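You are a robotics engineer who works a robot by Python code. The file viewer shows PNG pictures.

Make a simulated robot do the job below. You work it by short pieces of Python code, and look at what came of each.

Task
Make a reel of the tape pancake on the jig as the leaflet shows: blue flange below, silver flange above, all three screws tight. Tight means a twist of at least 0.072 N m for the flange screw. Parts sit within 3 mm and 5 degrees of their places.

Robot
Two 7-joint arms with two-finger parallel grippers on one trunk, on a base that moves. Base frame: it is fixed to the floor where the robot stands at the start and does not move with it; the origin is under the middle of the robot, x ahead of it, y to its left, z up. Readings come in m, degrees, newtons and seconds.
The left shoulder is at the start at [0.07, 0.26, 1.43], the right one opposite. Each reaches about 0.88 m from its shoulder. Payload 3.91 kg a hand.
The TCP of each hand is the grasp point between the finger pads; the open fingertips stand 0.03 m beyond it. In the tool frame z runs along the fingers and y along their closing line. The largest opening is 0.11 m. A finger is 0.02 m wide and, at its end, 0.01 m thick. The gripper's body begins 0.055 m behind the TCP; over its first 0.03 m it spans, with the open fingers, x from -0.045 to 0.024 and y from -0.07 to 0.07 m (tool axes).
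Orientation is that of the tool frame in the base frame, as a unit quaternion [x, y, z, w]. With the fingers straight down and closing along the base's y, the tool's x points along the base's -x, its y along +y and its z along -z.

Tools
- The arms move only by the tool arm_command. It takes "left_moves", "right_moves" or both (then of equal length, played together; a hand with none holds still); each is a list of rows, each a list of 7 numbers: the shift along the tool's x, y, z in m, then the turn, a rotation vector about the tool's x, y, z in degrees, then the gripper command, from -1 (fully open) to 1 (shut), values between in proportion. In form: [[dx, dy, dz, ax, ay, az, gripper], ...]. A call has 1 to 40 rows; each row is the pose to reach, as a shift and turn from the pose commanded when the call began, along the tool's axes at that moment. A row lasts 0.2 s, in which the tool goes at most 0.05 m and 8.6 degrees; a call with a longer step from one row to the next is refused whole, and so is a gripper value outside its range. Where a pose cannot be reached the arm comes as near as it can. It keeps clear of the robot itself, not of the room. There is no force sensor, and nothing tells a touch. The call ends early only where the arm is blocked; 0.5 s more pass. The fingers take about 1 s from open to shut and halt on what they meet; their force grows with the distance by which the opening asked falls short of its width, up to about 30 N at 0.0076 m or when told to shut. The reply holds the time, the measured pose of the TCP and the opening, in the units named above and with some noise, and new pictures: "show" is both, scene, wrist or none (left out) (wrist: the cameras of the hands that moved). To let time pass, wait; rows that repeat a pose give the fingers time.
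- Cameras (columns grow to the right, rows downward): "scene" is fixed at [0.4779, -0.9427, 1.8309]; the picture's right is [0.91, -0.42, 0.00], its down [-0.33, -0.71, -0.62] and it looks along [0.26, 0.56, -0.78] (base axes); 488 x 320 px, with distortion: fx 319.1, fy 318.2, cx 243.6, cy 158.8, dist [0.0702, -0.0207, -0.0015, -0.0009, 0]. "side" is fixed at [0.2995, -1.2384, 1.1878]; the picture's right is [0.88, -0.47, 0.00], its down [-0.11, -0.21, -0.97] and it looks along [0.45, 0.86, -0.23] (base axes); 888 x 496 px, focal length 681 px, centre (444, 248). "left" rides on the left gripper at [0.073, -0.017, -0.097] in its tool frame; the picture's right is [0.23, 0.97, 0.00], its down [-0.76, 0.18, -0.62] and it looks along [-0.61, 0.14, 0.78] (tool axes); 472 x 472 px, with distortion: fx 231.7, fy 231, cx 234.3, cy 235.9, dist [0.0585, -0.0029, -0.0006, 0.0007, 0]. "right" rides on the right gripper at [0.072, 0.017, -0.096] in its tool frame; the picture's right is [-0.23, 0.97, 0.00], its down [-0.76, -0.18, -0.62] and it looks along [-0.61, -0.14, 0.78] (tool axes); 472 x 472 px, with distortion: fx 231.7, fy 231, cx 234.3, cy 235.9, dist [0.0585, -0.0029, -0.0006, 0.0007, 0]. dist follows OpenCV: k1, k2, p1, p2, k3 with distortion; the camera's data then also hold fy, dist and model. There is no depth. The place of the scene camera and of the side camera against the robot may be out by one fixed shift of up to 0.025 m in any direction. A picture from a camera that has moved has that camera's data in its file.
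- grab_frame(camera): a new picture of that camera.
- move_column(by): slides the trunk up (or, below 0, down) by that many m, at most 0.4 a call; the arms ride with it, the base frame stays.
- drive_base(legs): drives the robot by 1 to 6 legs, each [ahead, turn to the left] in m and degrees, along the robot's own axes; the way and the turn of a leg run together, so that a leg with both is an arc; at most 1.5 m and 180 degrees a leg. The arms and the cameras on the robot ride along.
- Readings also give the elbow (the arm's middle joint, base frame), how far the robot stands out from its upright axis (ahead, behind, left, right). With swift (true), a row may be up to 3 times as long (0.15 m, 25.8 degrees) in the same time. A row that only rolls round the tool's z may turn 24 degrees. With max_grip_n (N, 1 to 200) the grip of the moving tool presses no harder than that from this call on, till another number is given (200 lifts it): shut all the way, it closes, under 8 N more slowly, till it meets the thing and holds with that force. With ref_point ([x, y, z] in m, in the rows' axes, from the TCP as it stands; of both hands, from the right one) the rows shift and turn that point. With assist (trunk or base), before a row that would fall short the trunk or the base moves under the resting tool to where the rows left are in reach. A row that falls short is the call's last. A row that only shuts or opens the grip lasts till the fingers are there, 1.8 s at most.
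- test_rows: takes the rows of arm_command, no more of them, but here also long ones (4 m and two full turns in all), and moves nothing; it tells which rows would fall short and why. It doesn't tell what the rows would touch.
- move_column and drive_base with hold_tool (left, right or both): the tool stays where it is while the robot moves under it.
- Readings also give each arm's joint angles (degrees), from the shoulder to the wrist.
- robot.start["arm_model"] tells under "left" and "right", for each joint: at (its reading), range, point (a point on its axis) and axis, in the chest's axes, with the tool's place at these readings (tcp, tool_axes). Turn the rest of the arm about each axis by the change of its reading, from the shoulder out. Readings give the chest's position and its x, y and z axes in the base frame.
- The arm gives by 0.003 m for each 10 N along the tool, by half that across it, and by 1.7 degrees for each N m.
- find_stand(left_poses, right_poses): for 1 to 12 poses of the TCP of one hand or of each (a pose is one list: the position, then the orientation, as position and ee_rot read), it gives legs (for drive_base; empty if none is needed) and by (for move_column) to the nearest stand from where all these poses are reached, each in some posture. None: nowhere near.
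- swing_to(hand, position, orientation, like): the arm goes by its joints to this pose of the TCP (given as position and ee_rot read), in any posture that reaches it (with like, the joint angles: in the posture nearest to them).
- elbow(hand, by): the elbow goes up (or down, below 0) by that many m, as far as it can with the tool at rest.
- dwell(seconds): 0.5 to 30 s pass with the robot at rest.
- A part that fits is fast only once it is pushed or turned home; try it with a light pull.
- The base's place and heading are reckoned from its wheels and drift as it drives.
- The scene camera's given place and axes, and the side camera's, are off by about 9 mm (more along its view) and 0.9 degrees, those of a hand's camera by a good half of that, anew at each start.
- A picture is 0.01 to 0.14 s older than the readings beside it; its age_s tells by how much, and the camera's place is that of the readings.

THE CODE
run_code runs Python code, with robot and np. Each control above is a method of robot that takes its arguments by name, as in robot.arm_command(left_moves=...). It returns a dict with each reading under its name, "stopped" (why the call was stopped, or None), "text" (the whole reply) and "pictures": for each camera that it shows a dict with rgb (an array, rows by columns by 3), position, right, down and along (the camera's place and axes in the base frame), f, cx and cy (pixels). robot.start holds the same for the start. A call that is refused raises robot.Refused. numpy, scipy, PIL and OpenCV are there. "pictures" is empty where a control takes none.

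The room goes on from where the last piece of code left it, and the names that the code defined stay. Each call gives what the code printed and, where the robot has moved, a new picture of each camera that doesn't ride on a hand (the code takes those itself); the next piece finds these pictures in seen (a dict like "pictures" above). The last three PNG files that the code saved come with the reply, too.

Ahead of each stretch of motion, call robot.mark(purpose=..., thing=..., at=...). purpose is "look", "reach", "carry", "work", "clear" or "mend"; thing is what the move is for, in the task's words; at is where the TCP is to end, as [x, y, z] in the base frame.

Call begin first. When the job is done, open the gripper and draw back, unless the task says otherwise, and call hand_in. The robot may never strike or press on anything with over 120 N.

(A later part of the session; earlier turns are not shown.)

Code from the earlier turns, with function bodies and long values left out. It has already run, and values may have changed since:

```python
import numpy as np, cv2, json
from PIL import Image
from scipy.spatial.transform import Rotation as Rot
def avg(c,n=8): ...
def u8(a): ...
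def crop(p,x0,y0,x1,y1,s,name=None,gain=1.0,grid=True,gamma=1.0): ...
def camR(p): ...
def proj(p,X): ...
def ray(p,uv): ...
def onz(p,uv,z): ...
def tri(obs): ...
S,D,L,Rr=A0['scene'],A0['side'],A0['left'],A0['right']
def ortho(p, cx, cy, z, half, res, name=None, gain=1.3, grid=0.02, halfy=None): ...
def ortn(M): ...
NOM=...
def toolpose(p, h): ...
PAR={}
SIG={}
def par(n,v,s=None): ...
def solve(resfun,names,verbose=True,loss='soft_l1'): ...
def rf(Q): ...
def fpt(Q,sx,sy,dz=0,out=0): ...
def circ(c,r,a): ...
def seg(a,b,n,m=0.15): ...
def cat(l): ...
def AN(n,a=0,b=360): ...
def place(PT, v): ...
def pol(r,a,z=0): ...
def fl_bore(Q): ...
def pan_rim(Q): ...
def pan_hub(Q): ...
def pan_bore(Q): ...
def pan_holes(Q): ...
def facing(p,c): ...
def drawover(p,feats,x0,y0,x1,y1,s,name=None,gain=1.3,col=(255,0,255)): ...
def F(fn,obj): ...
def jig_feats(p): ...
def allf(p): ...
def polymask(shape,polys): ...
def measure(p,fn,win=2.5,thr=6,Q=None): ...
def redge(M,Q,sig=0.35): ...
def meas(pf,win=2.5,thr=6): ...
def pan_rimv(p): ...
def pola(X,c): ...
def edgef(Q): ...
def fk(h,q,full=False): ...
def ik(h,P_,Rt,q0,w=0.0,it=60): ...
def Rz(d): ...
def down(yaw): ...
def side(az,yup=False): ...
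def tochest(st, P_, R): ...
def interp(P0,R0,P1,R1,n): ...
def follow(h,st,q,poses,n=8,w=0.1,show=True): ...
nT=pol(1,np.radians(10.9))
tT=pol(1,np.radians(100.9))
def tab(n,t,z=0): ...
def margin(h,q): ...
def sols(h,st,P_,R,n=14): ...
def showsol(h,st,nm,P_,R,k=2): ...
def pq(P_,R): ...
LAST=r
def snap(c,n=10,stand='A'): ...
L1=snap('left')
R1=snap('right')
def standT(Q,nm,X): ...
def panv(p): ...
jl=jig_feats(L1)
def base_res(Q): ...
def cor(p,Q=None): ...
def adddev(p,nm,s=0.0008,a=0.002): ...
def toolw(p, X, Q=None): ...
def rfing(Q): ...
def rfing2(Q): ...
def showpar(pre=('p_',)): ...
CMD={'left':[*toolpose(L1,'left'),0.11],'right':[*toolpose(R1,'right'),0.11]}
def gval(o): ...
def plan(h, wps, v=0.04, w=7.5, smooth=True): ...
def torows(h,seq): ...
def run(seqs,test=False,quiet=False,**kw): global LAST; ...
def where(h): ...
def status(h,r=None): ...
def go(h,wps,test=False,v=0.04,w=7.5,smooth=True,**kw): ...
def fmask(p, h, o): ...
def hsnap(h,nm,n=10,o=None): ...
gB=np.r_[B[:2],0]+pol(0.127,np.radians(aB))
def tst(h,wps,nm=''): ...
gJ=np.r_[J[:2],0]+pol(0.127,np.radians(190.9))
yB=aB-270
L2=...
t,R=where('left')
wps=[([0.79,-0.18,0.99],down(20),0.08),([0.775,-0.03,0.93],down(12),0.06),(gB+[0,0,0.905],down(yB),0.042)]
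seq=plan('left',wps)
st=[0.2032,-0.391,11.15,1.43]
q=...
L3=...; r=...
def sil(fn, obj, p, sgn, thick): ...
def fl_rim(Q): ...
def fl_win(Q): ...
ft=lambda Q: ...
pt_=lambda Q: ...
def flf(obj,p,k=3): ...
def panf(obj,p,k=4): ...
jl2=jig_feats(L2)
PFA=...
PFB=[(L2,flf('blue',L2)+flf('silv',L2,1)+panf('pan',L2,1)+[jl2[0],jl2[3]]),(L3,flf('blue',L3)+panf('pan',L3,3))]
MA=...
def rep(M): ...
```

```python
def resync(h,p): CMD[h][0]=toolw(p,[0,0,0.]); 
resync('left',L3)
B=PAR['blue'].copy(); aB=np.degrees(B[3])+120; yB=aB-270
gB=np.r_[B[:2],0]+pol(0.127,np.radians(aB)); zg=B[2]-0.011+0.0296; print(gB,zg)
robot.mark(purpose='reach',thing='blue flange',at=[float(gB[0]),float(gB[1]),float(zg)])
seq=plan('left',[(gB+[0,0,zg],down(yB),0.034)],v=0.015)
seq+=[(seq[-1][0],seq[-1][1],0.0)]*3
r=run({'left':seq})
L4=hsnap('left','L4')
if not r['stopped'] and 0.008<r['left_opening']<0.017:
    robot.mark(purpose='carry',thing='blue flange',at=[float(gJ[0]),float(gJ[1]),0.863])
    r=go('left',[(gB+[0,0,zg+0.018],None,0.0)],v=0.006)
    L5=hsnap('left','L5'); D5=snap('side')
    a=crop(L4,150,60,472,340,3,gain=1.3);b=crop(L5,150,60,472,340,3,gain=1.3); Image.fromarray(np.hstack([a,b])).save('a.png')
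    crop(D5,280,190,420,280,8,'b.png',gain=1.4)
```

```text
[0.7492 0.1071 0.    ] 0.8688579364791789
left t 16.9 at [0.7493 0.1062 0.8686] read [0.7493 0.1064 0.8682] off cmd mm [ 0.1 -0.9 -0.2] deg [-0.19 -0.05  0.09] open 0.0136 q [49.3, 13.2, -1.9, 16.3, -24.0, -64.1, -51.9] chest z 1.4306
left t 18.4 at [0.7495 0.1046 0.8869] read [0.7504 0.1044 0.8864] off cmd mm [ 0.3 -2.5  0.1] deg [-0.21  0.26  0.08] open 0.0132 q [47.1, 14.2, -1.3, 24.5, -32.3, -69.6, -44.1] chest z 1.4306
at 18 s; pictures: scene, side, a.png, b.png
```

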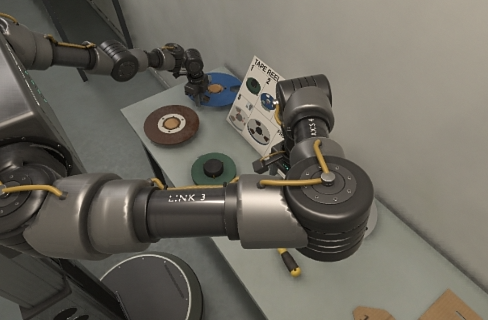

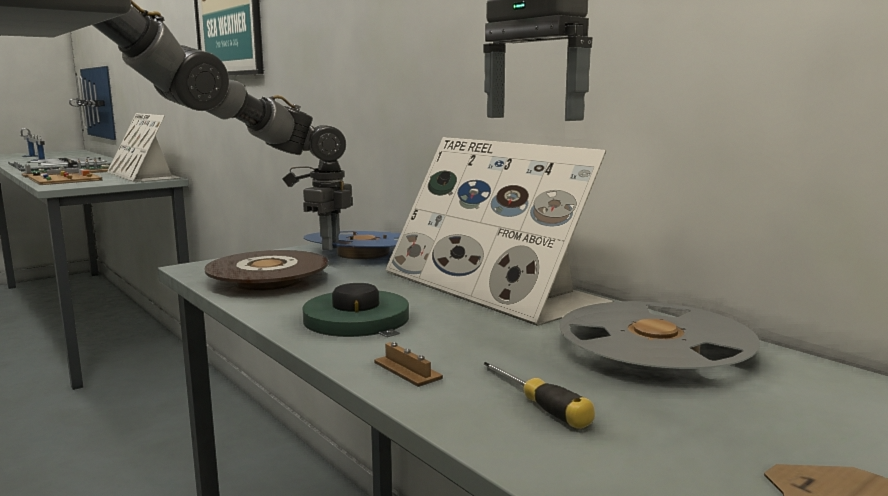

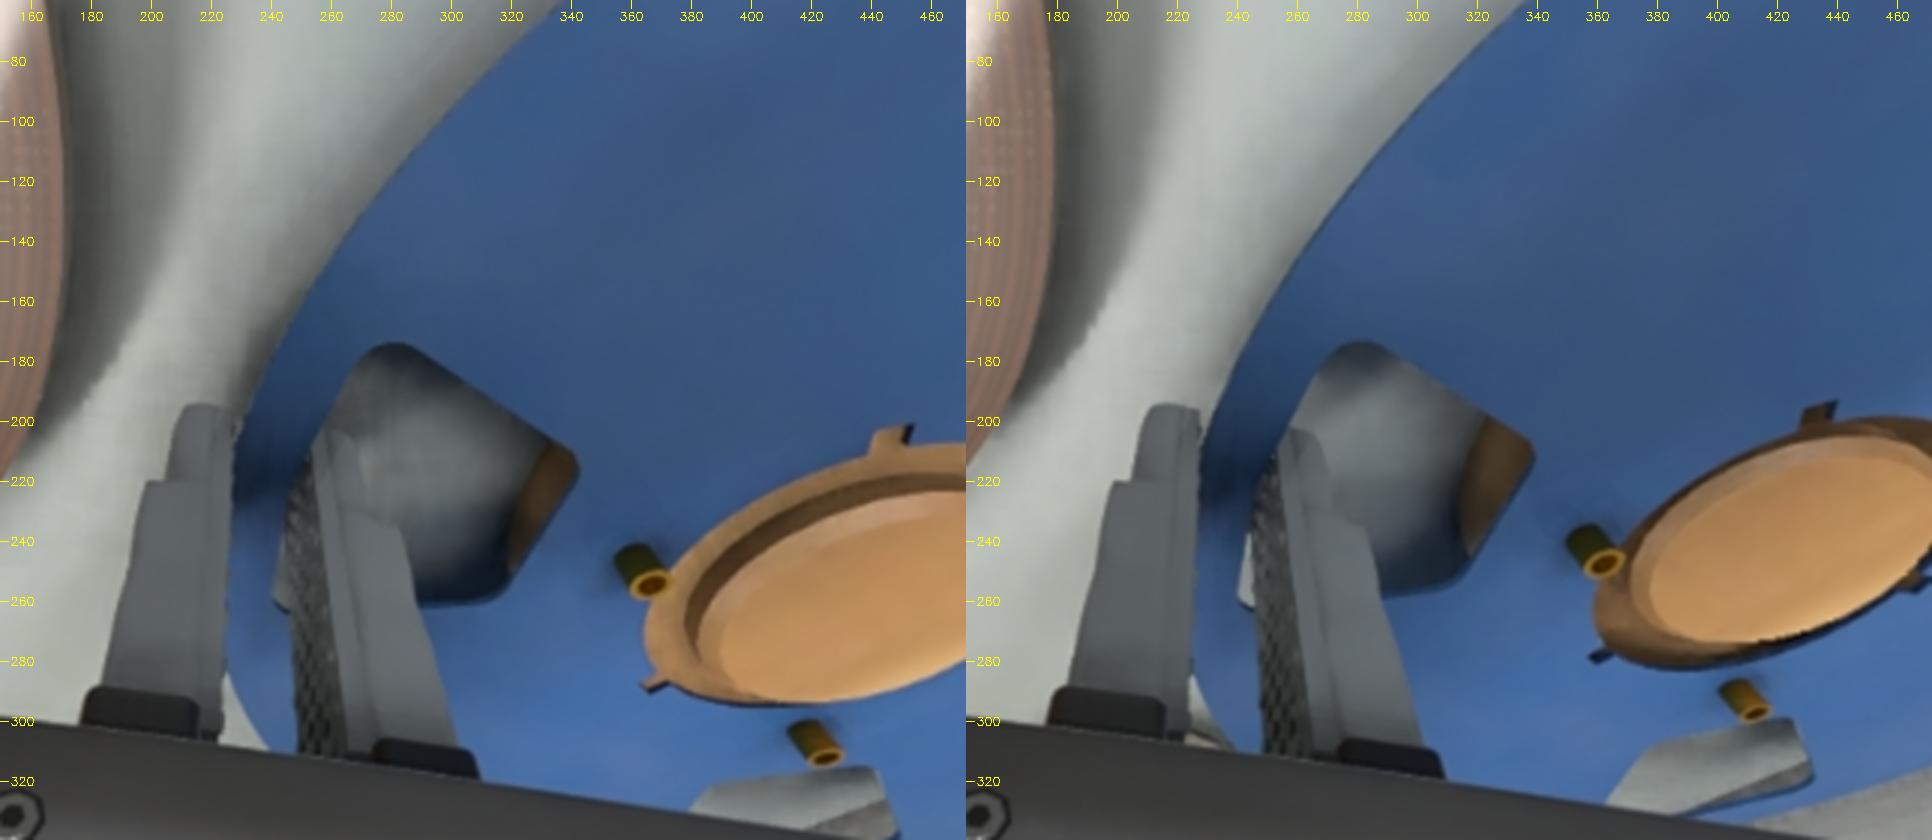

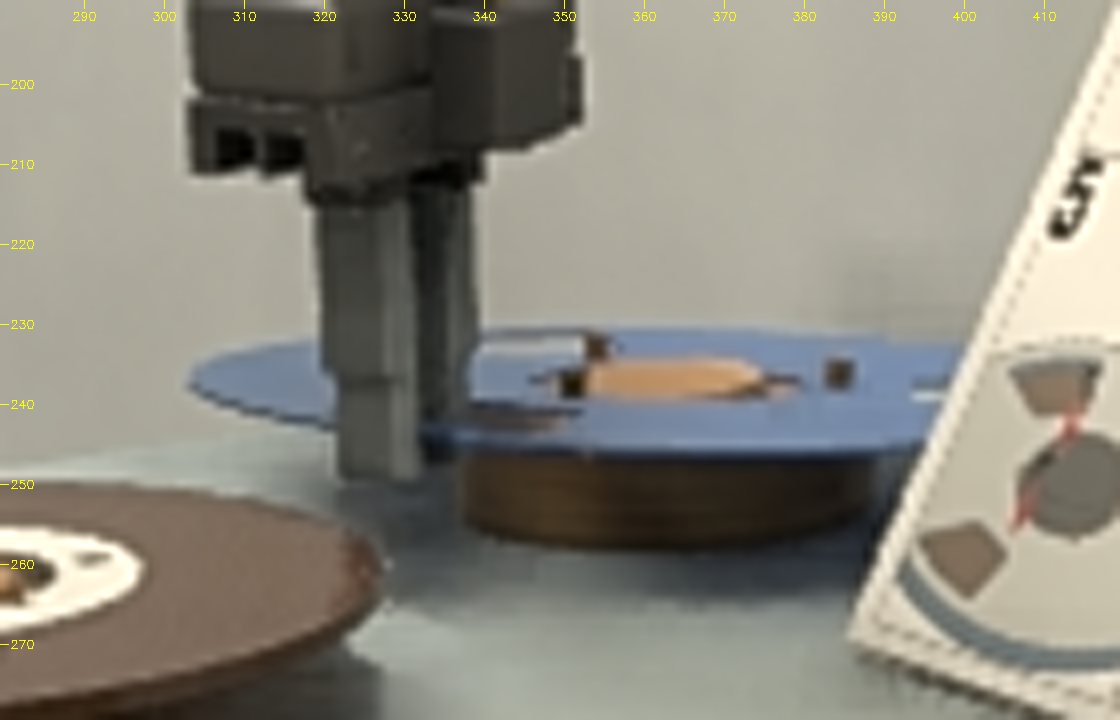

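```python
def fitobj(nm,init,pfs,wins=(6,4,2.5,1.5),extra=(),extraM=(),sig=None,thr=5):
    par(nm,init,sig if sig is not None else [.02,.02,.02,.3,.3,.3][:len(init)])
    for w in wins:
        M=meas(pfs,w,thr); solve(lambda Q:redge(M,Q,0.6),[nm,*extra],verbose=False,loss='cauchy')
    v=PAR[nm]; print(nm,v[:3],np.round(np.degrees(v[3:]),2),[(e,PAR[e]) for e in extra]); rep(M); return M
for p in (L4,L5): SIG['d_'+p['dev']]=np.array([.001]*3+[.0012]*3)
for w in (4,2,1.5):
    Mb=meas([(L4,flf('blue',L4)+panf('pan',L4,2)),(L5,panf('pan',L5,2))],w); solve(lambda Q:redge(Mb,Q,0.6),['d_L4','d_L5'],verbose=False,loss='cauchy')
print(PAR['d_L4'],PAR['d_L5']); rep(Mb)
ax=pol(np.radians(5.5),np.radians(aB-180+90))
M=fitobj('tmp',[B[0],B[1]-0.001,B[2]+0.005,B[3],ax[0],ax[1]],[(L5,flf('tmp',L5)),(D5,flf('tmp',D5,1))])
print('tilt',np.degrees(np.hypot(*PAR['tmp'][4:])))
X,T=place((np.array([pol(0.127,np.radians(120)),pol(0.06,np.radians(300)),pol(0.1335,np.radians(300))]),np.zeros((3,3))),PAR['tmp']); print(X)
print(pola(onz(cor(D5),[(337.3,252.5),(362,258),(388,252)],PAR['tz'][0]),B))
drawover(L5,flf('tmp',L5),170,0,472,340,3,'a.png');
```

```text
[ 0.0001  0.0006  0.0003  0.001  -0.0003  0.0017] [ 0.0004  0.0011 -0.0009 -0.0011 -0.0006 -0.0002]
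L4 18 -0.50 0.50; L4 23 0.05 0.39; L4 16 -0.17 0.24; L4 27 -0.44 0.44; L4 8 0.20 0.20; L5 36 0.03 0.43; L5 15 0.12 0.15; 
tmp [0.8518 0.1793 0.8563] [95.41 -3.54  4.42] []
L5 20 -0.03 0.16; L5 24 -0.05 0.20; L5 20 -0.01 0.52; side 109 -0.06 0.15; 
tilt 5.664817877446445
[[0.7488 0.1061 0.8688]
 [0.9005 0.2139 0.8503]
 [0.9601 0.2562 0.8431]]
(array([0.0598, 0.0509, 0.0564]), array([ 149.0186, -114.0382,  -21.4555]))
at 18 s; pictures: a.png
```

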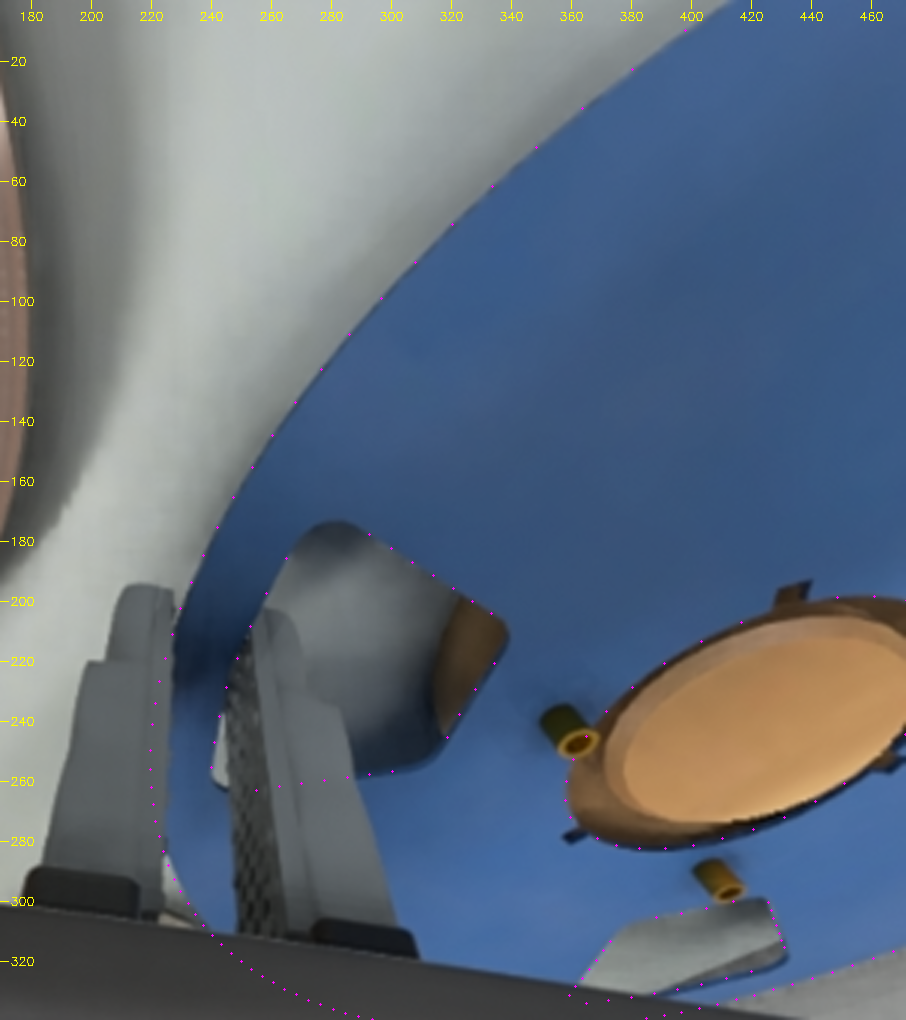

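```python
cB=np.array([0.8523,0.1797,0]); aB=215.4; yB=aB-270
gB2=cB+pol(0.094,np.radians(aB)); zg2=B[2]-0.007+0.0296
off=CMD['left'][0]-toolw(L5,[0,0,0.]); print('cmd - true',off)
P0=CMD['left'][0].copy()
robot.mark(purpose='mend',thing='blue flange',at=[float(gB2[0]),float(gB2[1]),float(zg2)])
seq=plan('left',[(np.r_[P0[:2],zg],None,0.0)],v=0.007)
pl=seq[-1]; seq+=[(pl[0],pl[1],0.021)]
sv=list(CMD['left']); CMD['left']=list(seq[-1])
o2=np.array([off[0],off[1],0])*0.5
seq+=plan('left',[(np.r_[P0[:2],zg+0.022],None,0.021,0.011),(gB2+o2+[0,0,zg+0.022],down(yB),0.018,0.012),(gB2+o2+[0,0,zg2],None,0.022,0.009)])
seq+=[(seq[-1][0],seq[-1][1],0.046)]*3
CMD['left']=sv
r=run({'left':seq},test=True)
if not r.get('left hand would fall short'):
    r=run({'left':seq})
    L6=hsnap('left','L6'); crop(L6,150,60,472,340,3,'a.png',gain=1.3)
```

```text
cmd - true [-0.0006  0.0014  0.0008]
18 rows: left hand would fall short: row 12, 13, 14, 15, 16, 17, 18 (row 12: the arm is stretched; short by 0.008 m and 0.0 degrees; the last pose is in reach with the trunk moved by -0.05 m; with assist the robot looks for a place from which the rows are in reach)
at 18 s; pictures: scene, side
```

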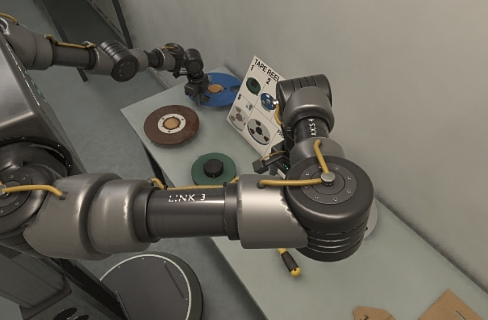

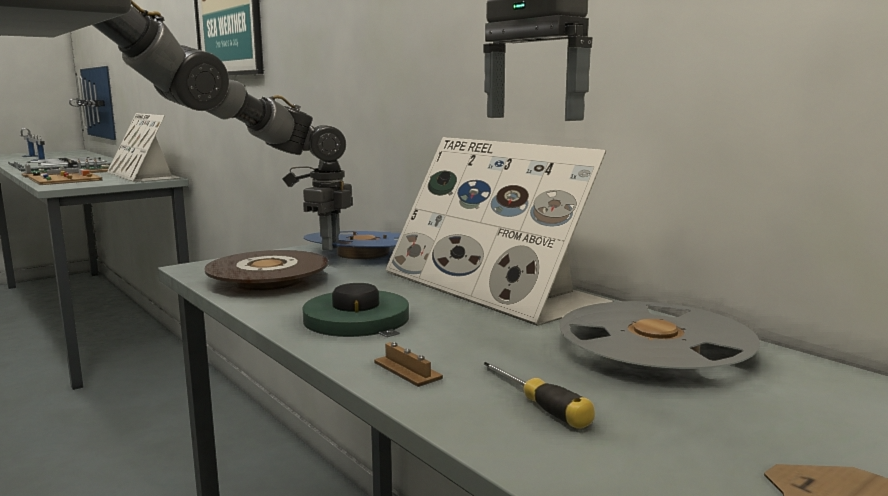

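```python
def simq(h,st,wps,q=None,n=10):
    q=np.array(LAST[h+'_joint angles'] if q is None else q,float); P0,R0=fk(h,q)
    for w in wps:
        P1,R1=tochest(st,w[0],w[1]); worst=0; mm=99
        for p,r_ in interp(P0,R0,P1,R1,n): q,e=ik(h,p,r_,q,0.0,20); worst=max(worst,e); mm=min(mm,margin(h,q).min())
        P0,R0=P1,R1; print(np.round(w[0],3),np.round(q),'worst %.4f margin %.0f'%(worst,mm))
    return q
J=PAR['jig'][:3].copy(); gJ2=np.r_[J[:2],0]+pol(0.094,np.radians(190.9))
for cz in (1.40,1.385):
    st=[0.2032,-0.391,11.15,cz]; print(cz)
    simq('left',st,[(gB2+[0,0,zg2],down(yB)),(gB2+[0,0,0.91],down(yB)),(gJ2+[0,0,0.91],down(-79.1)),(gJ2+[0,0,0.875],down(-79.1))])
```

```text
1.4
[0.776 0.125 0.873] [ 57.  11.   7.   6.   0. -64. -79.] worst 0.0044 margin 4
[0.776 0.125 0.91 ] [ 72.  13. 147.  18.  37.  47. 138.] worst 2.1509 margin 0
[ 0.583 -0.264  0.91 ] [ 96. -23. 147. 119.  21. -18. 133.] worst 0.4873 margin 0
[ 0.583 -0.264  0.875] [ 91. -23. 147. 113.  18. -17. 134.] worst 0.4867 margin 0
1.385
[0.776 0.125 0.873] [ 56.  13.   0.  11. -19. -67. -60.] worst 0.0000 margin 9
[0.776 0.125 0.91 ] [ 54.  16.   0.  24. -40. -75. -40.] worst 0.0000 margin 11
[ 0.583 -0.264  0.91 ] [   5.  -22.   -2.   99.  -57. -115.  -31.] worst 0.0132 margin 0
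[ 0.583 -0.264  0.875] [   5.  -17.   -6.   93.  -58. -109.  -26.] worst 0.0029 margin 0
at 18 s; pictures: none, as the robot has not moved
```

```python
st=[0.2032,-0.391,11.15,1.43]
simq('left',st,[(gB2+[0,0,0.918],down(yB)),(gJ2+[0,0,0.905],down(-79.1)),(gJ2+[0,0,0.875],down(-79.1))],q=[56,13,0,11,-19,-67,-60])
robot.mark(purpose='mend',thing='blue flange',at=[float(gB2[0]),float(gB2[1]),float(zg2)])
r=robot.move_column(by=-0.045,hold_tool='left'); LAST=r; print(r['text'])
CMD['right'][0]=CMD['right'][0]+[0,0,-0.045]
status('left')
Lx=hsnap('left','Lx'); SIG['d_Lx']=np.array([.001]*3+[.0012]*3)
for w in (4,2,1.5):
    Mb=meas([(Lx,panf('pan',Lx,2))],w); solve(lambda Q:redge(Mb,Q,0.6),['d_Lx'],verbose=False,loss='cauchy')
print(toolw(Lx,[0,0,0.]),toolw(L5,[0,0,0.]))
M=fitobj('tmp',PAR['tmp'],[(Lx,flf('tmp',Lx))])
```

```text
[0.776 0.125 0.918] [ 56.  13.   0.  11. -19. -67. -60.] worst 0.0000 margin 9
[ 0.583 -0.264  0.905] [   9.  -21.    5.   85.  -84. -112.   -8.] worst 0.0020 margin 0
[ 0.583 -0.264  0.875] [  11.  -13.   -7.   78.  -84. -101.    3.] worst 0.0000 margin 0
t: 19.7
left_position: [0.7502, 0.1055, 0.8872]
left_ee_rot: [0.452, 0.892, 0.0, 0.0]
left_opening: 0.0132
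left_joint angles: [44.5, 14.5, 4.8, 37.4, -45.0, -80.4, -34.1]
left_elbow: [0.4781, 0.0302, 1.1457]
right_position: [0.7606, -0.6022, 1.1333]
right_ee_rot: [-0.097, 0.995, 0.0, 0.0]
right_opening: 0.11
right_joint angles: [100.2, 43.7, -103.7, 105.9, -81.6, 5.2, 151.8]
right_elbow: [0.6545, -0.8143, 1.4324]
trunk travel left (down, up): [-0.895, 0.045]
robot x, y, heading: [0.2041, -0.3924, 11.1]
stands out: [0.694, 0.284, 0.472, 0.574]
chest position: [0.2027, -0.3892, 1.387]
chest axes: [[0.9812, 0.1931, -0.0002], [-0.1931, 0.9812, 0.0], [0.0002, 0.0, 1.0]]
left t 19.7 at [0.7503 0.105  0.8874] read [0.7502 0.1055 0.8872] off cmd mm [ 1.1 -2.1  0.5] deg [ 0.14 -0.11  0.07] open 0.0132 q [44.5, 14.5, 4.8, 37.4, -45.0, -80.4, -34.1] chest z 1.387
[0.7509 0.1054 0.8871] [0.7499 0.1057 0.8861]
tmp [0.8519 0.1792 0.8584] [95.29 -3.09  5.39] []
Lx 21 0.00 0.13; Lx 26 -0.06 0.27; Lx 21 -0.51 0.57;
at 20 s; pictures: scene, side
```

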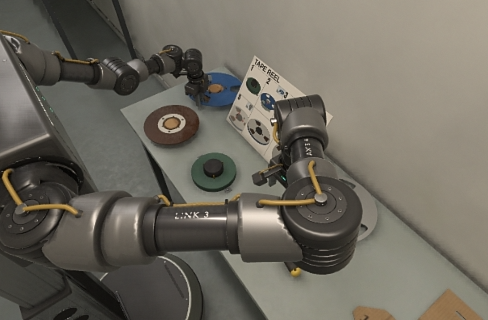

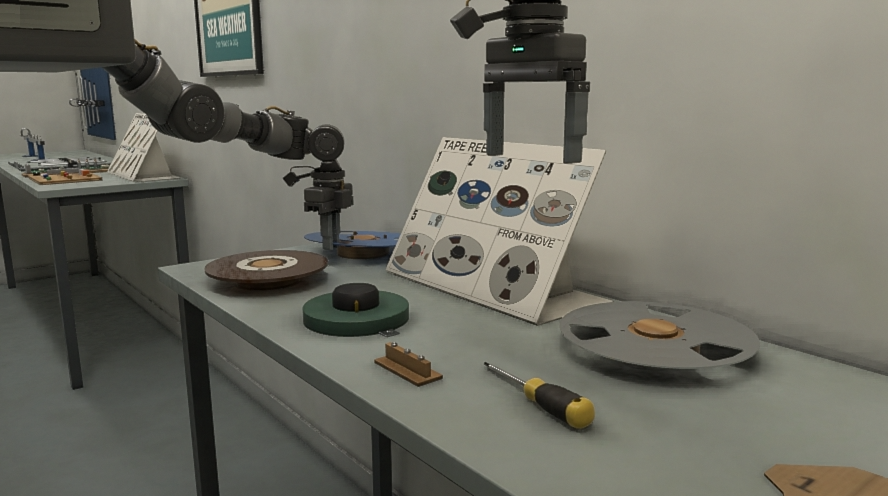

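```python
CMD['left'][0]=np.array([0.7502,0.1055,0.8870]); P0=CMD['left'][0].copy()
def chain(h,parts):
    # parts: lists of waypoints, or ('grip',opening,rows)
    sv=list(CMD[h]); seq=[]
    for pa in parts:
        if pa[0]=='grip': seq+=[(CMD[h][0],CMD[h][1],pa[1])]*pa[2]
        else: seq+=plan(h,pa)
        CMD[h]=list(seq[-1])
    CMD[h]=sv; return seq
seq=chain('left',[[(np.r_[P0[:2],zg],None,0.0,0.007)],('grip',0.021,1),
  [(np.r_[P0[:2],zg+0.022],None,0.021,0.011),(gB2+[0,0,zg+0.022],down(yB),0.018,0.012),(gB2+[0,0,zg2],None,0.018,0.009)],('grip',0.046,3)])
r=run({'left':seq},test=True)
if not r.get('left hand would fall short'):
    r=run({'left':seq})
    L6=hsnap('left','L6'); crop(L6,150,60,472,340,3,'a.png',gain=1.3)
```

```text
18 rows: every row is in reach
left t 28.6 at [0.7753 0.1258 0.8723] read [0.7751 0.1241 0.8721] off cmd mm [-0.3  0.5 -0.5] deg [-0.25  0.09  0.22] open 0.0343 q [55.8, 13.3, 1.1, 12.3, -18.1, -68.1, -60.3] chest z 1.3841
at 33 s; pictures: scene, side, a.png
```

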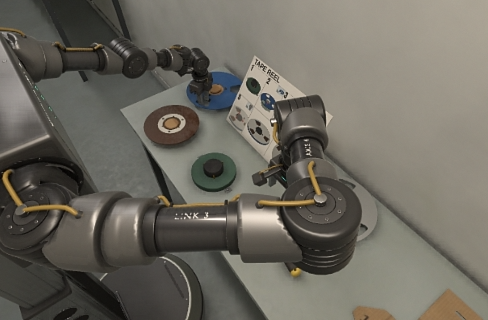

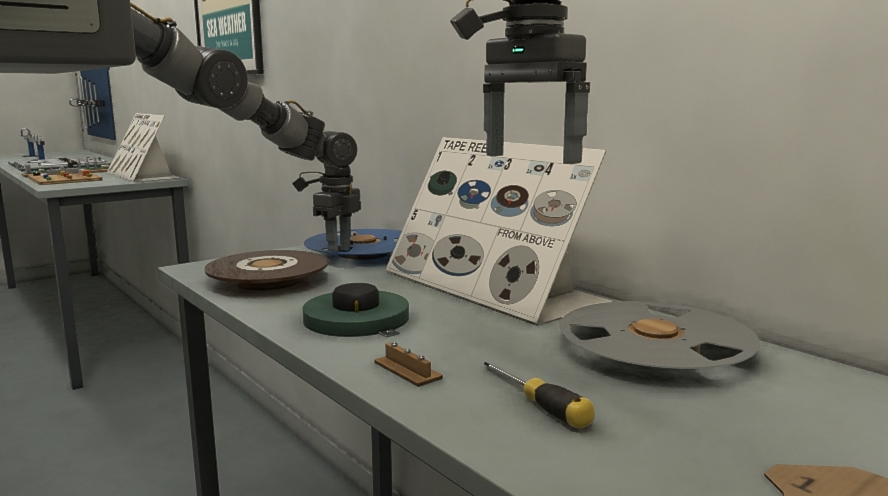

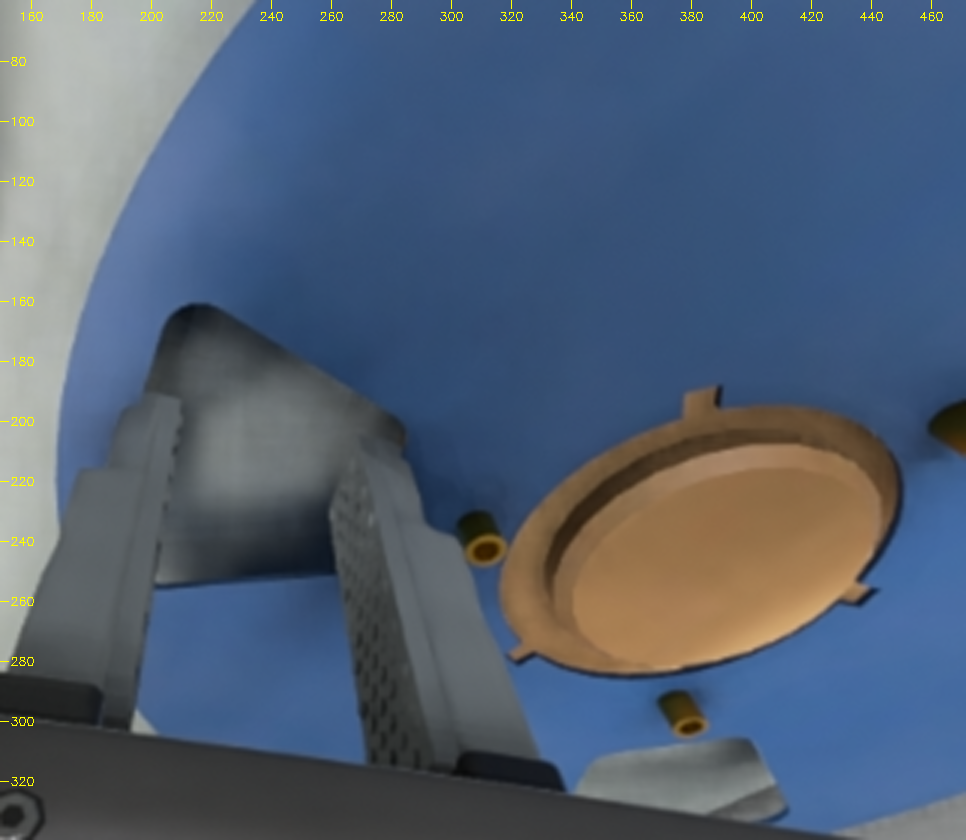

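```python
robot.mark(purpose='carry',thing='blue flange',at=[float(gJ2[0]),float(gJ2[1]),0.872])
r=robot.move_column(by=0.018); LAST=r
for h in CMD: CMD[h][0]=CMD[h][0]+[0,0,0.018]
status('left')
L7=hsnap('left','L7'); D7=snap('side')
def intool(p,v):
    # object's centre and axes in the tool frame of picture p
    R=Rot.from_rotvec([v[4],v[5],0]).as_matrix()@Rot.from_euler('z',v[3]).as_matrix() if len(v)>4 else Rot.from_euler('z',v[3]).as_matrix()
    o=toolw(p,[0,0,0.]); Rt=(toolw(p,np.eye(3))-o).T
    return Rt.T@(v[:3]-o),Rt.T@R
M=fitobj('b6',[cB[0],cB[1],B[2],np.radians(95.4),0,0],[(L6,flf('b6',L6))])
M=fitobj('b7',PAR['b6']+np.r_[L7['tp']-L6['tp'],0,0,0],[(L7,flf('b7',L7))])
for p,n in((L6,'b6'),(L7,'b7')): c,R=intool(p,PAR[n]); print(c,R[:,2])
drawover(L7,flf('b7',L7),150,60,472,340,3,'a.png');crop(D7,280,190,420,280,8,'b.png',gain=1.4);
```

```text
left t 34.1 at [0.774  0.1269 0.8893] read [0.7733 0.1244 0.8895] off cmd mm [-1.7  1.7 -1.6] deg [-0.44  0.39  0.19] open 0.0343 q [55.2, 13.4, 1.4, 13.7, -18.9, -69.1, -59.7] chest z 1.4026
b6 [0.8527 0.1792 0.8499] [95.7  -0.61 -0.08] []
L6 23 -0.07 0.14; L6 25 -0.17 0.38; L6 29 0.03 0.34; 
b7 [0.8511 0.1804 0.8668] [95.66  0.55  0.47] []
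L7 22 0.01 0.05; L7 22 0.08 0.12; L7 28 -0.02 0.50; 
[-0.0015  0.094   0.0221] [ 0.0071  0.0014 -1.    ]
[-0.0014  0.0941  0.0217] [-0.0147 -0.0089 -0.9999]
at 42 s; pictures: scene, side, a.png, b.png
```

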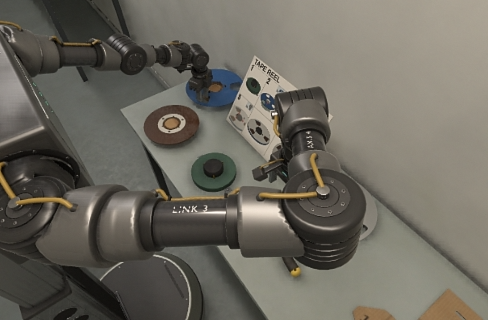

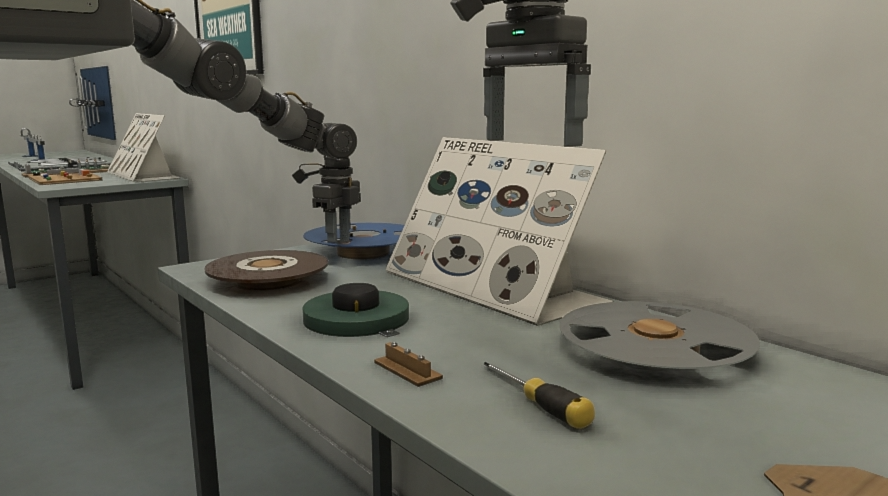

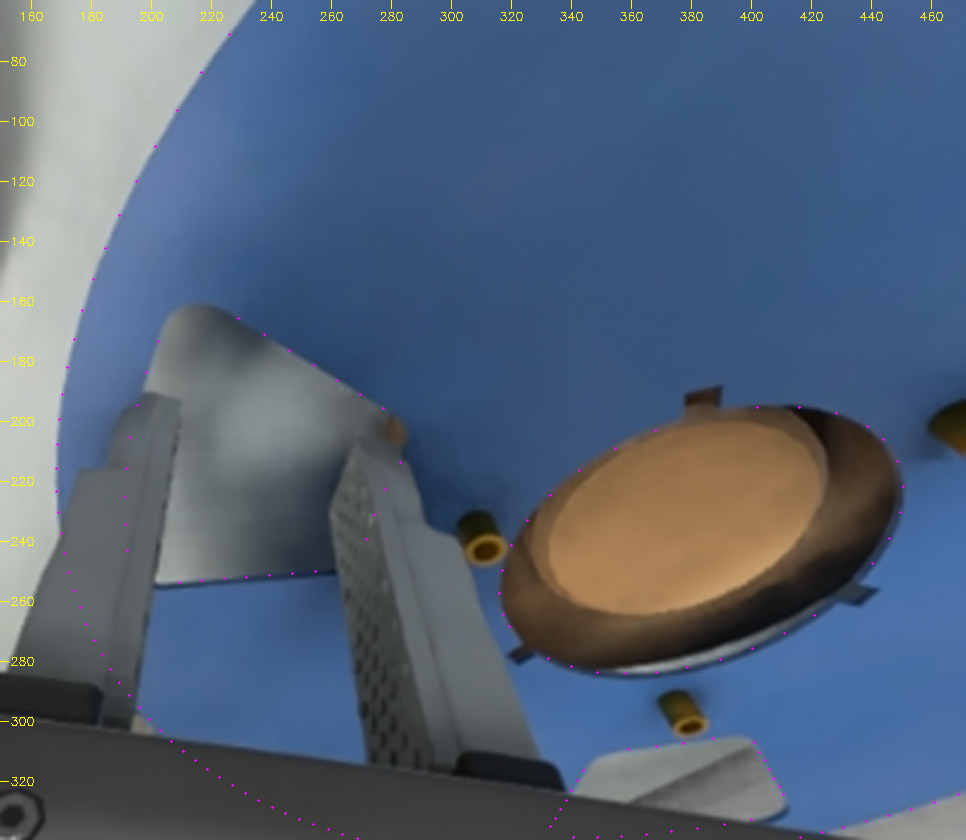

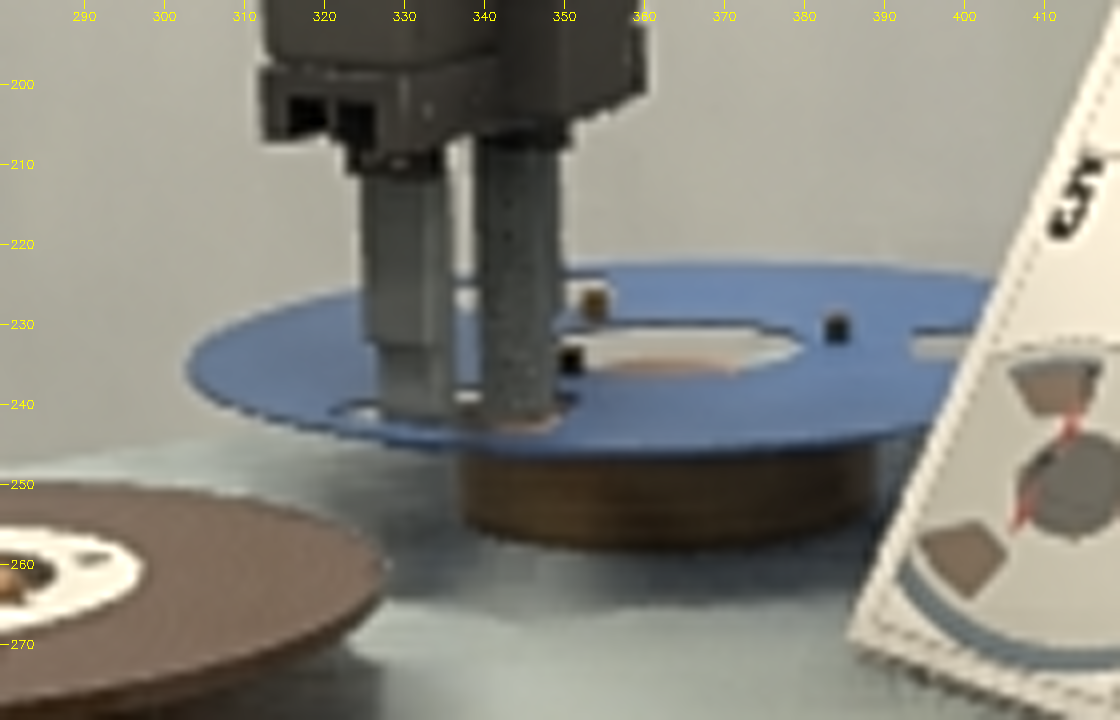

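```python
r=robot.move_column(by=0.027); LAST=r; print(r['trunk travel left (down, up)'])
for h in CMD: CMD[h][0]=CMD[h][0]+[0,0,0.027]
status('left')
cT=np.array([-0.0014,0.0940,0.0222])
def tcp_for(center,R): return np.array(center)-R@cT
def tab(n,t,z=0): return np.array([J[0],J[1],z])+n*nT+t*tT
Rj=down(190.9-270.1)
wps=[(tcp_for(tab(0.07,0.33,0.887),down(-60)),down(-60),None),(tcp_for(tab(0,0,0.883),Rj),Rj,None)]
st=[0.2032,-0.391,11.15,1.43]
simq('left',st,wps+[(tcp_for(tab(0,0,0.85),Rj),Rj)])
r=tst('left',wps+[(tcp_for(tab(0,0,0.85),Rj),Rj)])
p=avg('left',4); print('change in grip', np.abs(p['rgb']-L7['rgb'])[225:250,298:322].mean())
```

```text
[-0.94, 0.0]
left t 44.9 at [0.7734 0.126  0.9163] read [0.7753 0.1255 0.9159] off cmd mm [-2.3  0.8 -1.6] deg [-0.42  0.43  0.04] open 0.0343 q [55.0, 13.3, 1.5, 13.8, -18.6, -69.1, -60.0] chest z 1.4285
[0.599 0.045 0.909] [  23.   -5.   45.   80.  -82. -110.  -31.] worst 0.0000 margin 2
[ 0.582 -0.262  0.905] [   9.  -21.    5.   85.  -84. -112.   -9.] worst 0.0000 margin 0
[ 0.582 -0.262  0.872] [  12.  -12.   -9.   78.  -83. -100.    4.] worst 0.0000 margin 0
 every row is in reach
change in grip 2.880583333333333
at 47 s; pictures: scene, side
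```

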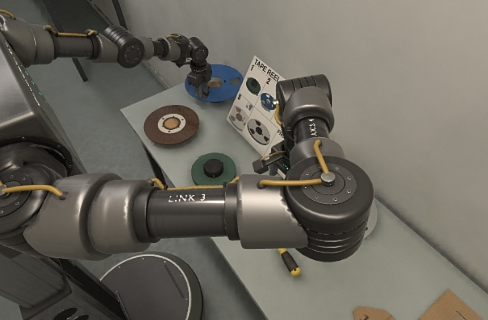

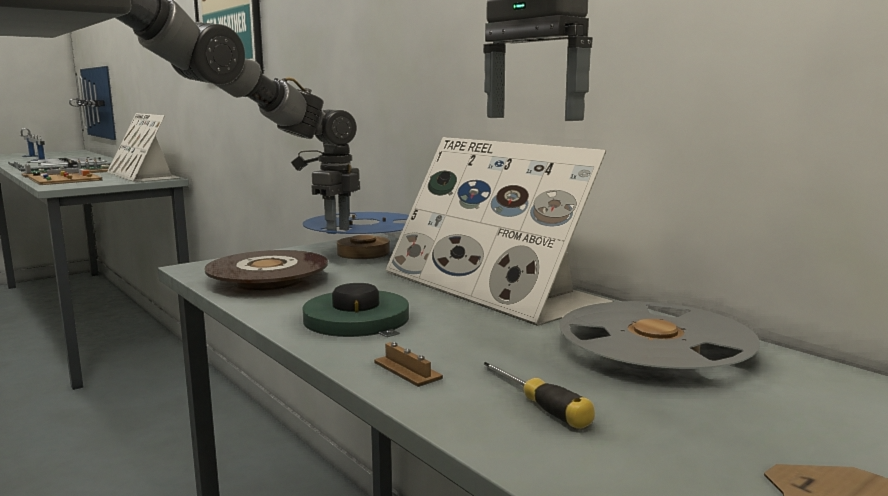

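```python
def segd(X,a,b):
    t=np.clip(((X-a)@(b-a))/((b-a)@(b-a)),0,1); return np.linalg.norm(X-(a+np.outer(t,b-a)),axis=1)
def clear(h,q):
    p,R,pt,ax=fk(h,q,True)
    cam=p+R@(NOM[h][0]+[0.008,0,-0.01]); body=np.array([p+R@np.array([x,y,-0.108]) for x in(-.024,.024) for y in(-.058,.058)])
    return segd(cam[None],pt[3],pt[4])[0],segd(body,pt[3],pt[4]).min()
print('blocked at',clear('left',[40.4,-13.7,-14.4,71.5,-1.8,-113.8,21.1]))
def simq(h,st,wps,q=None,n=10,show=True):
    q=np.array(LAST[h+'_joint angles'] if q is None else q,float); P0,R0=fk(h,q)
    for w in wps:
        P1,R1=tochest(st,w[0],w[1]); worst=0; mm=99; cl=np.array([9.,9])
        for p,r_ in interp(P0,R0,P1,R1,n): q,e=ik(h,p,r_,q,0.0,20); worst=max(worst,e); mm=min(mm,margin(h,q).min()); cl=np.minimum(cl,clear(h,q))
        P0,R0=P1,R1; el=Rz(st[2])@fk(h,q,True)[2][3]+[st[0],st[1],st[3]]
        if show: print(np.round(w[0],3),np.round(q),'worst %.4f margin %.0f'%(worst,mm),'clear',np.round(cl,3),'elbow',np.round(el,2))
    return q
for y1 in (-30,-45,-60,-79):
    print(y1); simq('left',st,[(tcp_for(tab(0.07,0.33,0.887),down(y1)),down(y1)),(tcp_for(tab(0,0,0.883),Rj),Rj),(tcp_for(tab(0,0,0.85),Rj),Rj)])
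print('other windows')
for dy in (120,-120):
    Rk=down(-79.2+dy); R1_=down(-54+ (95 if dy>0 else -145)*0.4)
    simq('left',st,[(tcp_for(tab(0.07,0.33,0.887),R1_),R1_),(tcp_for(tab(0,0,0.883),Rk),Rk),(tcp_for(tab(0,0,0.85),Rk),Rk)])
```

```text
blocked at (np.float64(0.06700986196205812), np.float64(0.07351224263470514))
-30
[0.633 0.01  0.909] [  19.   -3.   26.   82.  -54. -103.  -11.] worst 0.0000 margin 12 clear [0.066 0.091] elbow [ 0.37 -0.1   1.08]
[ 0.582 -0.262  0.905] [   7.  -18.   -2.   88.  -71. -108.  -16.] worst 0.0000 margin 5 clear [0.06  0.076] elbow [ 0.32 -0.22  1.08]
[ 0.582 -0.262  0.872] [ 10. -10. -12.  81. -70. -99.  -7.] worst 0.0000 margin 6 clear [0.061 0.078] elbow [ 0.33 -0.18  1.07]
-45
[0.614 0.026 0.909] [  20.   -5.   35.   82.  -68. -106.  -21.] worst 0.0000 margin 9 clear [0.063 0.077] elbow [ 0.38 -0.1   1.08]
[ 0.582 -0.262  0.905] [   8.  -21.    3.   86.  -81. -111.  -10.] worst 0.0000 margin 2 clear [0.056 0.07 ] elbow [ 0.33 -0.24  1.08]
[ 0.582 -0.262  0.872] [  11.  -12.   -9.   78.  -81. -100.    2.] worst 0.0000 margin 2 clear [0.057 0.076] elbow [ 0.34 -0.18  1.07]
-60
[0.599 0.045 0.909] [  23.   -5.   45.   80.  -82. -110.  -31.] worst 0.0000 margin 2 clear [0.063 0.064] elbow [ 0.39 -0.1   1.09]
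[ 0.582 -0.262  0.905] [   9.  -21.    5.   85.  -84. -112.   -9.] worst 0.0000 margin 0 clear [0.054 0.06 ] elbow [ 0.33 -0.24  1.09]
[ 0.582 -0.262  0.872] [  12.  -12.   -9.   78.  -83. -100.    4.] worst 0.0000 margin 0 clear [0.056 0.075] elbow [ 0.34 -0.18  1.07]
-79
[0.589 0.075 0.909] [  24.   -3.   50.   78.  -84. -110.  -53.] worst 0.0000 margin 0 clear [0.074 0.058] elbow [ 0.39 -0.09  1.09]
[ 0.582 -0.262  0.905] [   9.  -21.    5.   85.  -84. -112.   -9.] worst 0.0000 margin 0 clear [0.054 0.055] elbow [ 0.33 -0.24  1.09]
[ 0.582 -0.262  0.872] [  12.  -12.   -9.   78.  -83. -100.    4.] worst 0.0000 margin 0 clear [0.056 0.075] elbow [ 0.34 -0.18  1.07]
other windows
[0.654 0.001 0.909] [  20.   -1.   18.   80.  -41. -101.   -3.] worst 0.0000 margin 14 clear [0.069 0.1  ] elbow [ 0.37 -0.09  1.08]
[ 0.735 -0.318  0.905] [ 31. -18. -27.  53.  -1. -88.  63.] worst 0.0000 margin 5 clear [0.071 0.081] elbow [ 0.45 -0.21  1.14]
[ 0.735 -0.318  0.872] [ 32. -18. -27.  44.  -1. -80.  63.] worst 0.0000 margin 5 clear [0.13  0.087] elbow [ 0.46 -0.21  1.14]
[0.595 0.128 0.909] [  26.    7.   45.   68.  -84. -104.  -83.] worst 0.0129 margin 0 clear [0.102 0.067] elbow [ 0.39 -0.02  1.1 ]
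[ 0.707 -0.158  0.905] [  34.   -2.   -9.   56.  -78.  -87. -124.] worst 0.0001 margin 0 clear [0.117 0.063] elbow [ 0.46 -0.1   1.13]
[ 0.707 -0.158  0.872] [  34.    1.  -19.   53.  -65.  -77. -131.] worst 0.0000 margin 8 clear [0.16 0.09] elbow [ 0.45 -0.08  1.13]
at 47 s; pictures: none, as the robot has not moved
```

```python
def evalseq(h,st,seq,q=None):
    q=np.array(LAST[h+'_joint angles'] if q is None else q,float); worst=0; mm=99; cl=np.array([9.,9]); out=[]
    for p,R,o in seq:
        q,e=ik(h,*tochest(st,p,R),q,0.0,20); worst=max(worst,e); mm=min(mm,margin(h,q).min()); cl=np.minimum(cl,clear(h,q)); out.append(q)
    return worst,mm,cl,np.array(out)
def totab(X): d=np.asarray(X)-J; return d@nT,d@tT
def leafgap(seq):
    g=9
    for p,R,o in seq:
        n,t=totab(p+R@cT); g=min(g,np.hypot(max(0.235-n,0),max(abs(t)-0.212,0))-0.1336)
    return g
Rk=down(310.9-270.1); res=[]
for n1,t1 in ((0.10,0.36),(0.07,0.33),(0.08,0.30),(0.12,0.37)):
    for y1 in (-30,-15,0,15,30):
        w=[(tcp_for(tab(n1,t1,0.885),down(y1)),down(y1),None),(tcp_for(tab(0,0,0.882),Rk),Rk,None)]
        sq=plan('left',w); e=evalseq('left',st,sq); print(n1,t1,y1,len(sq),'%.4f %.0f'%e[:2],np.round(e[2],3),'leaf %.3f'%leafgap(sq),np.round(e[3][-1]))
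```

```text
0.1 0.36 -30 16 0.0000 6 [0.071 0.082] leaf 0.034 [ 31. -17. -27.  53.  -3. -88.  64.]
0.1 0.36 -15 17 0.0000 5 [0.075 0.084] leaf 0.035 [ 30. -18. -27.  53.   4. -88.  58.]
0.1 0.36 0 19 0.0000 4 [0.079 0.087] leaf 0.038 [ 30. -19. -28.  52.  12. -87.  51.]
0.1 0.36 15 21 0.0000 3 [0.084 0.09 ] leaf 0.038 [ 30. -20. -28.  51.  19. -87.  45.]
0.1 0.36 30 24 0.0000 2 [0.089 0.095] leaf 0.036 [ 31. -21. -28.  50.  27. -86.  37.]
0.07 0.33 -30 17 0.0000 6 [0.067 0.08 ] leaf 0.026 [ 31. -17. -27.  53.  -6. -88.  67.]
0.07 0.33 -15 17 0.0000 5 [0.071 0.082] leaf 0.028 [ 31. -18. -27.  53.  -1. -88.  62.]
0.07 0.33 0 19 0.0000 5 [0.076 0.084] leaf 0.031 [ 30. -18. -28.  53.   6. -88.  56.]
0.07 0.33 15 20 0.0000 4 [0.08  0.086] leaf 0.035 [ 30. -19. -28.  52.  13. -87.  50.]
0.07 0.33 30 23 0.0000 3 [0.084 0.09 ] leaf 0.038 [ 30. -20. -28.  51.  20. -87.  44.]
0.08 0.3 -30 17 0.0000 6 [0.069 0.081] leaf 0.014 [ 31. -17. -27.  53.  -4. -88.  65.]
0.08 0.3 -15 16 0.0000 5 [0.073 0.083] leaf 0.014 [ 31. -18. -27.  53.   2. -88.  60.]
0.08 0.3 0 18 0.0000 4 [0.077 0.085] leaf 0.017 [ 30. -19. -28.  52.   9. -88.  54.]
0.08 0.3 15 20 0.0000 4 [0.082 0.088] leaf 0.022 [ 30. -19. -28.  52.  15. -87.  48.]
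0.08 0.3 30 22 0.0000 3 [0.086 0.091] leaf 0.029 [ 31. -20. -28.  51.  22. -87.  42.]
0.12 0.37 -30 16 0.0000 5 [0.075 0.083] leaf 0.027 [ 31. -18. -27.  53.   1. -88.  61.]
0.12 0.37 -15 18 0.0000 5 [0.078 0.086] leaf 0.027 [ 30. -18. -28.  52.   8. -88.  55.]
0.12 0.37 0 20 0.0000 4 [0.081 0.089] leaf 0.027 [ 30. -19. -28.  52.  16. -87.  48.]
0.12 0.37 15 22 0.0000 2 [0.086 0.093] leaf 0.026 [ 31. -21. -28.  50.  24. -86.  40.]
0.12 0.37 30 24 0.0000 0 [0.089 0.1  ] leaf 0.025 [ 31. -23. -27.  48.  34. -84.  30.]
at 47 s; pictures: none, as the robot has not moved
```

```python
CMD['left'][0]=np.array([0.7743,0.1255,0.9162])
w=[(tcp_for(tab(0.10,0.36,0.887),down(-10)),down(-10),None),(tcp_for(tab(0,0,0.882),Rk),Rk,None)]
seq=plan('left',w,v=0.035,w=7)
r=run({'left':seq},test=True)
if not r.get('left hand would fall short'):
    e=tcp_for(tab(0,0,0.85),Rk)
    robot.mark(purpose='carry',thing='blue flange',at=[float(x) for x in e])
    r=run({'left':seq})
    L8=hsnap('left','L8',n=6); D8=snap('side',5); R8=hsnap('right','R8',n=5)
    crop(L8,150,60,472,340,4,'a.png',gain=1.3);crop(D8,260,220,460,340,7,'b.png',gain=1.4)
```

```text
20 rows: every row is in reach
left t 54.1 at [ 0.737  -0.3198  0.9047] read [ 0.7379 -0.3208  0.9042] off cmd mm [ 1.6 -1.7  0.5] deg [-0.04 -0.12  0.18] open 0.0343 q [51.3, -14.8, -48.5, 26.7, -61.9, -57.2, 130.8] chest z 1.4306
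at 60 s; pictures: scene, side, a.png, b.png
```

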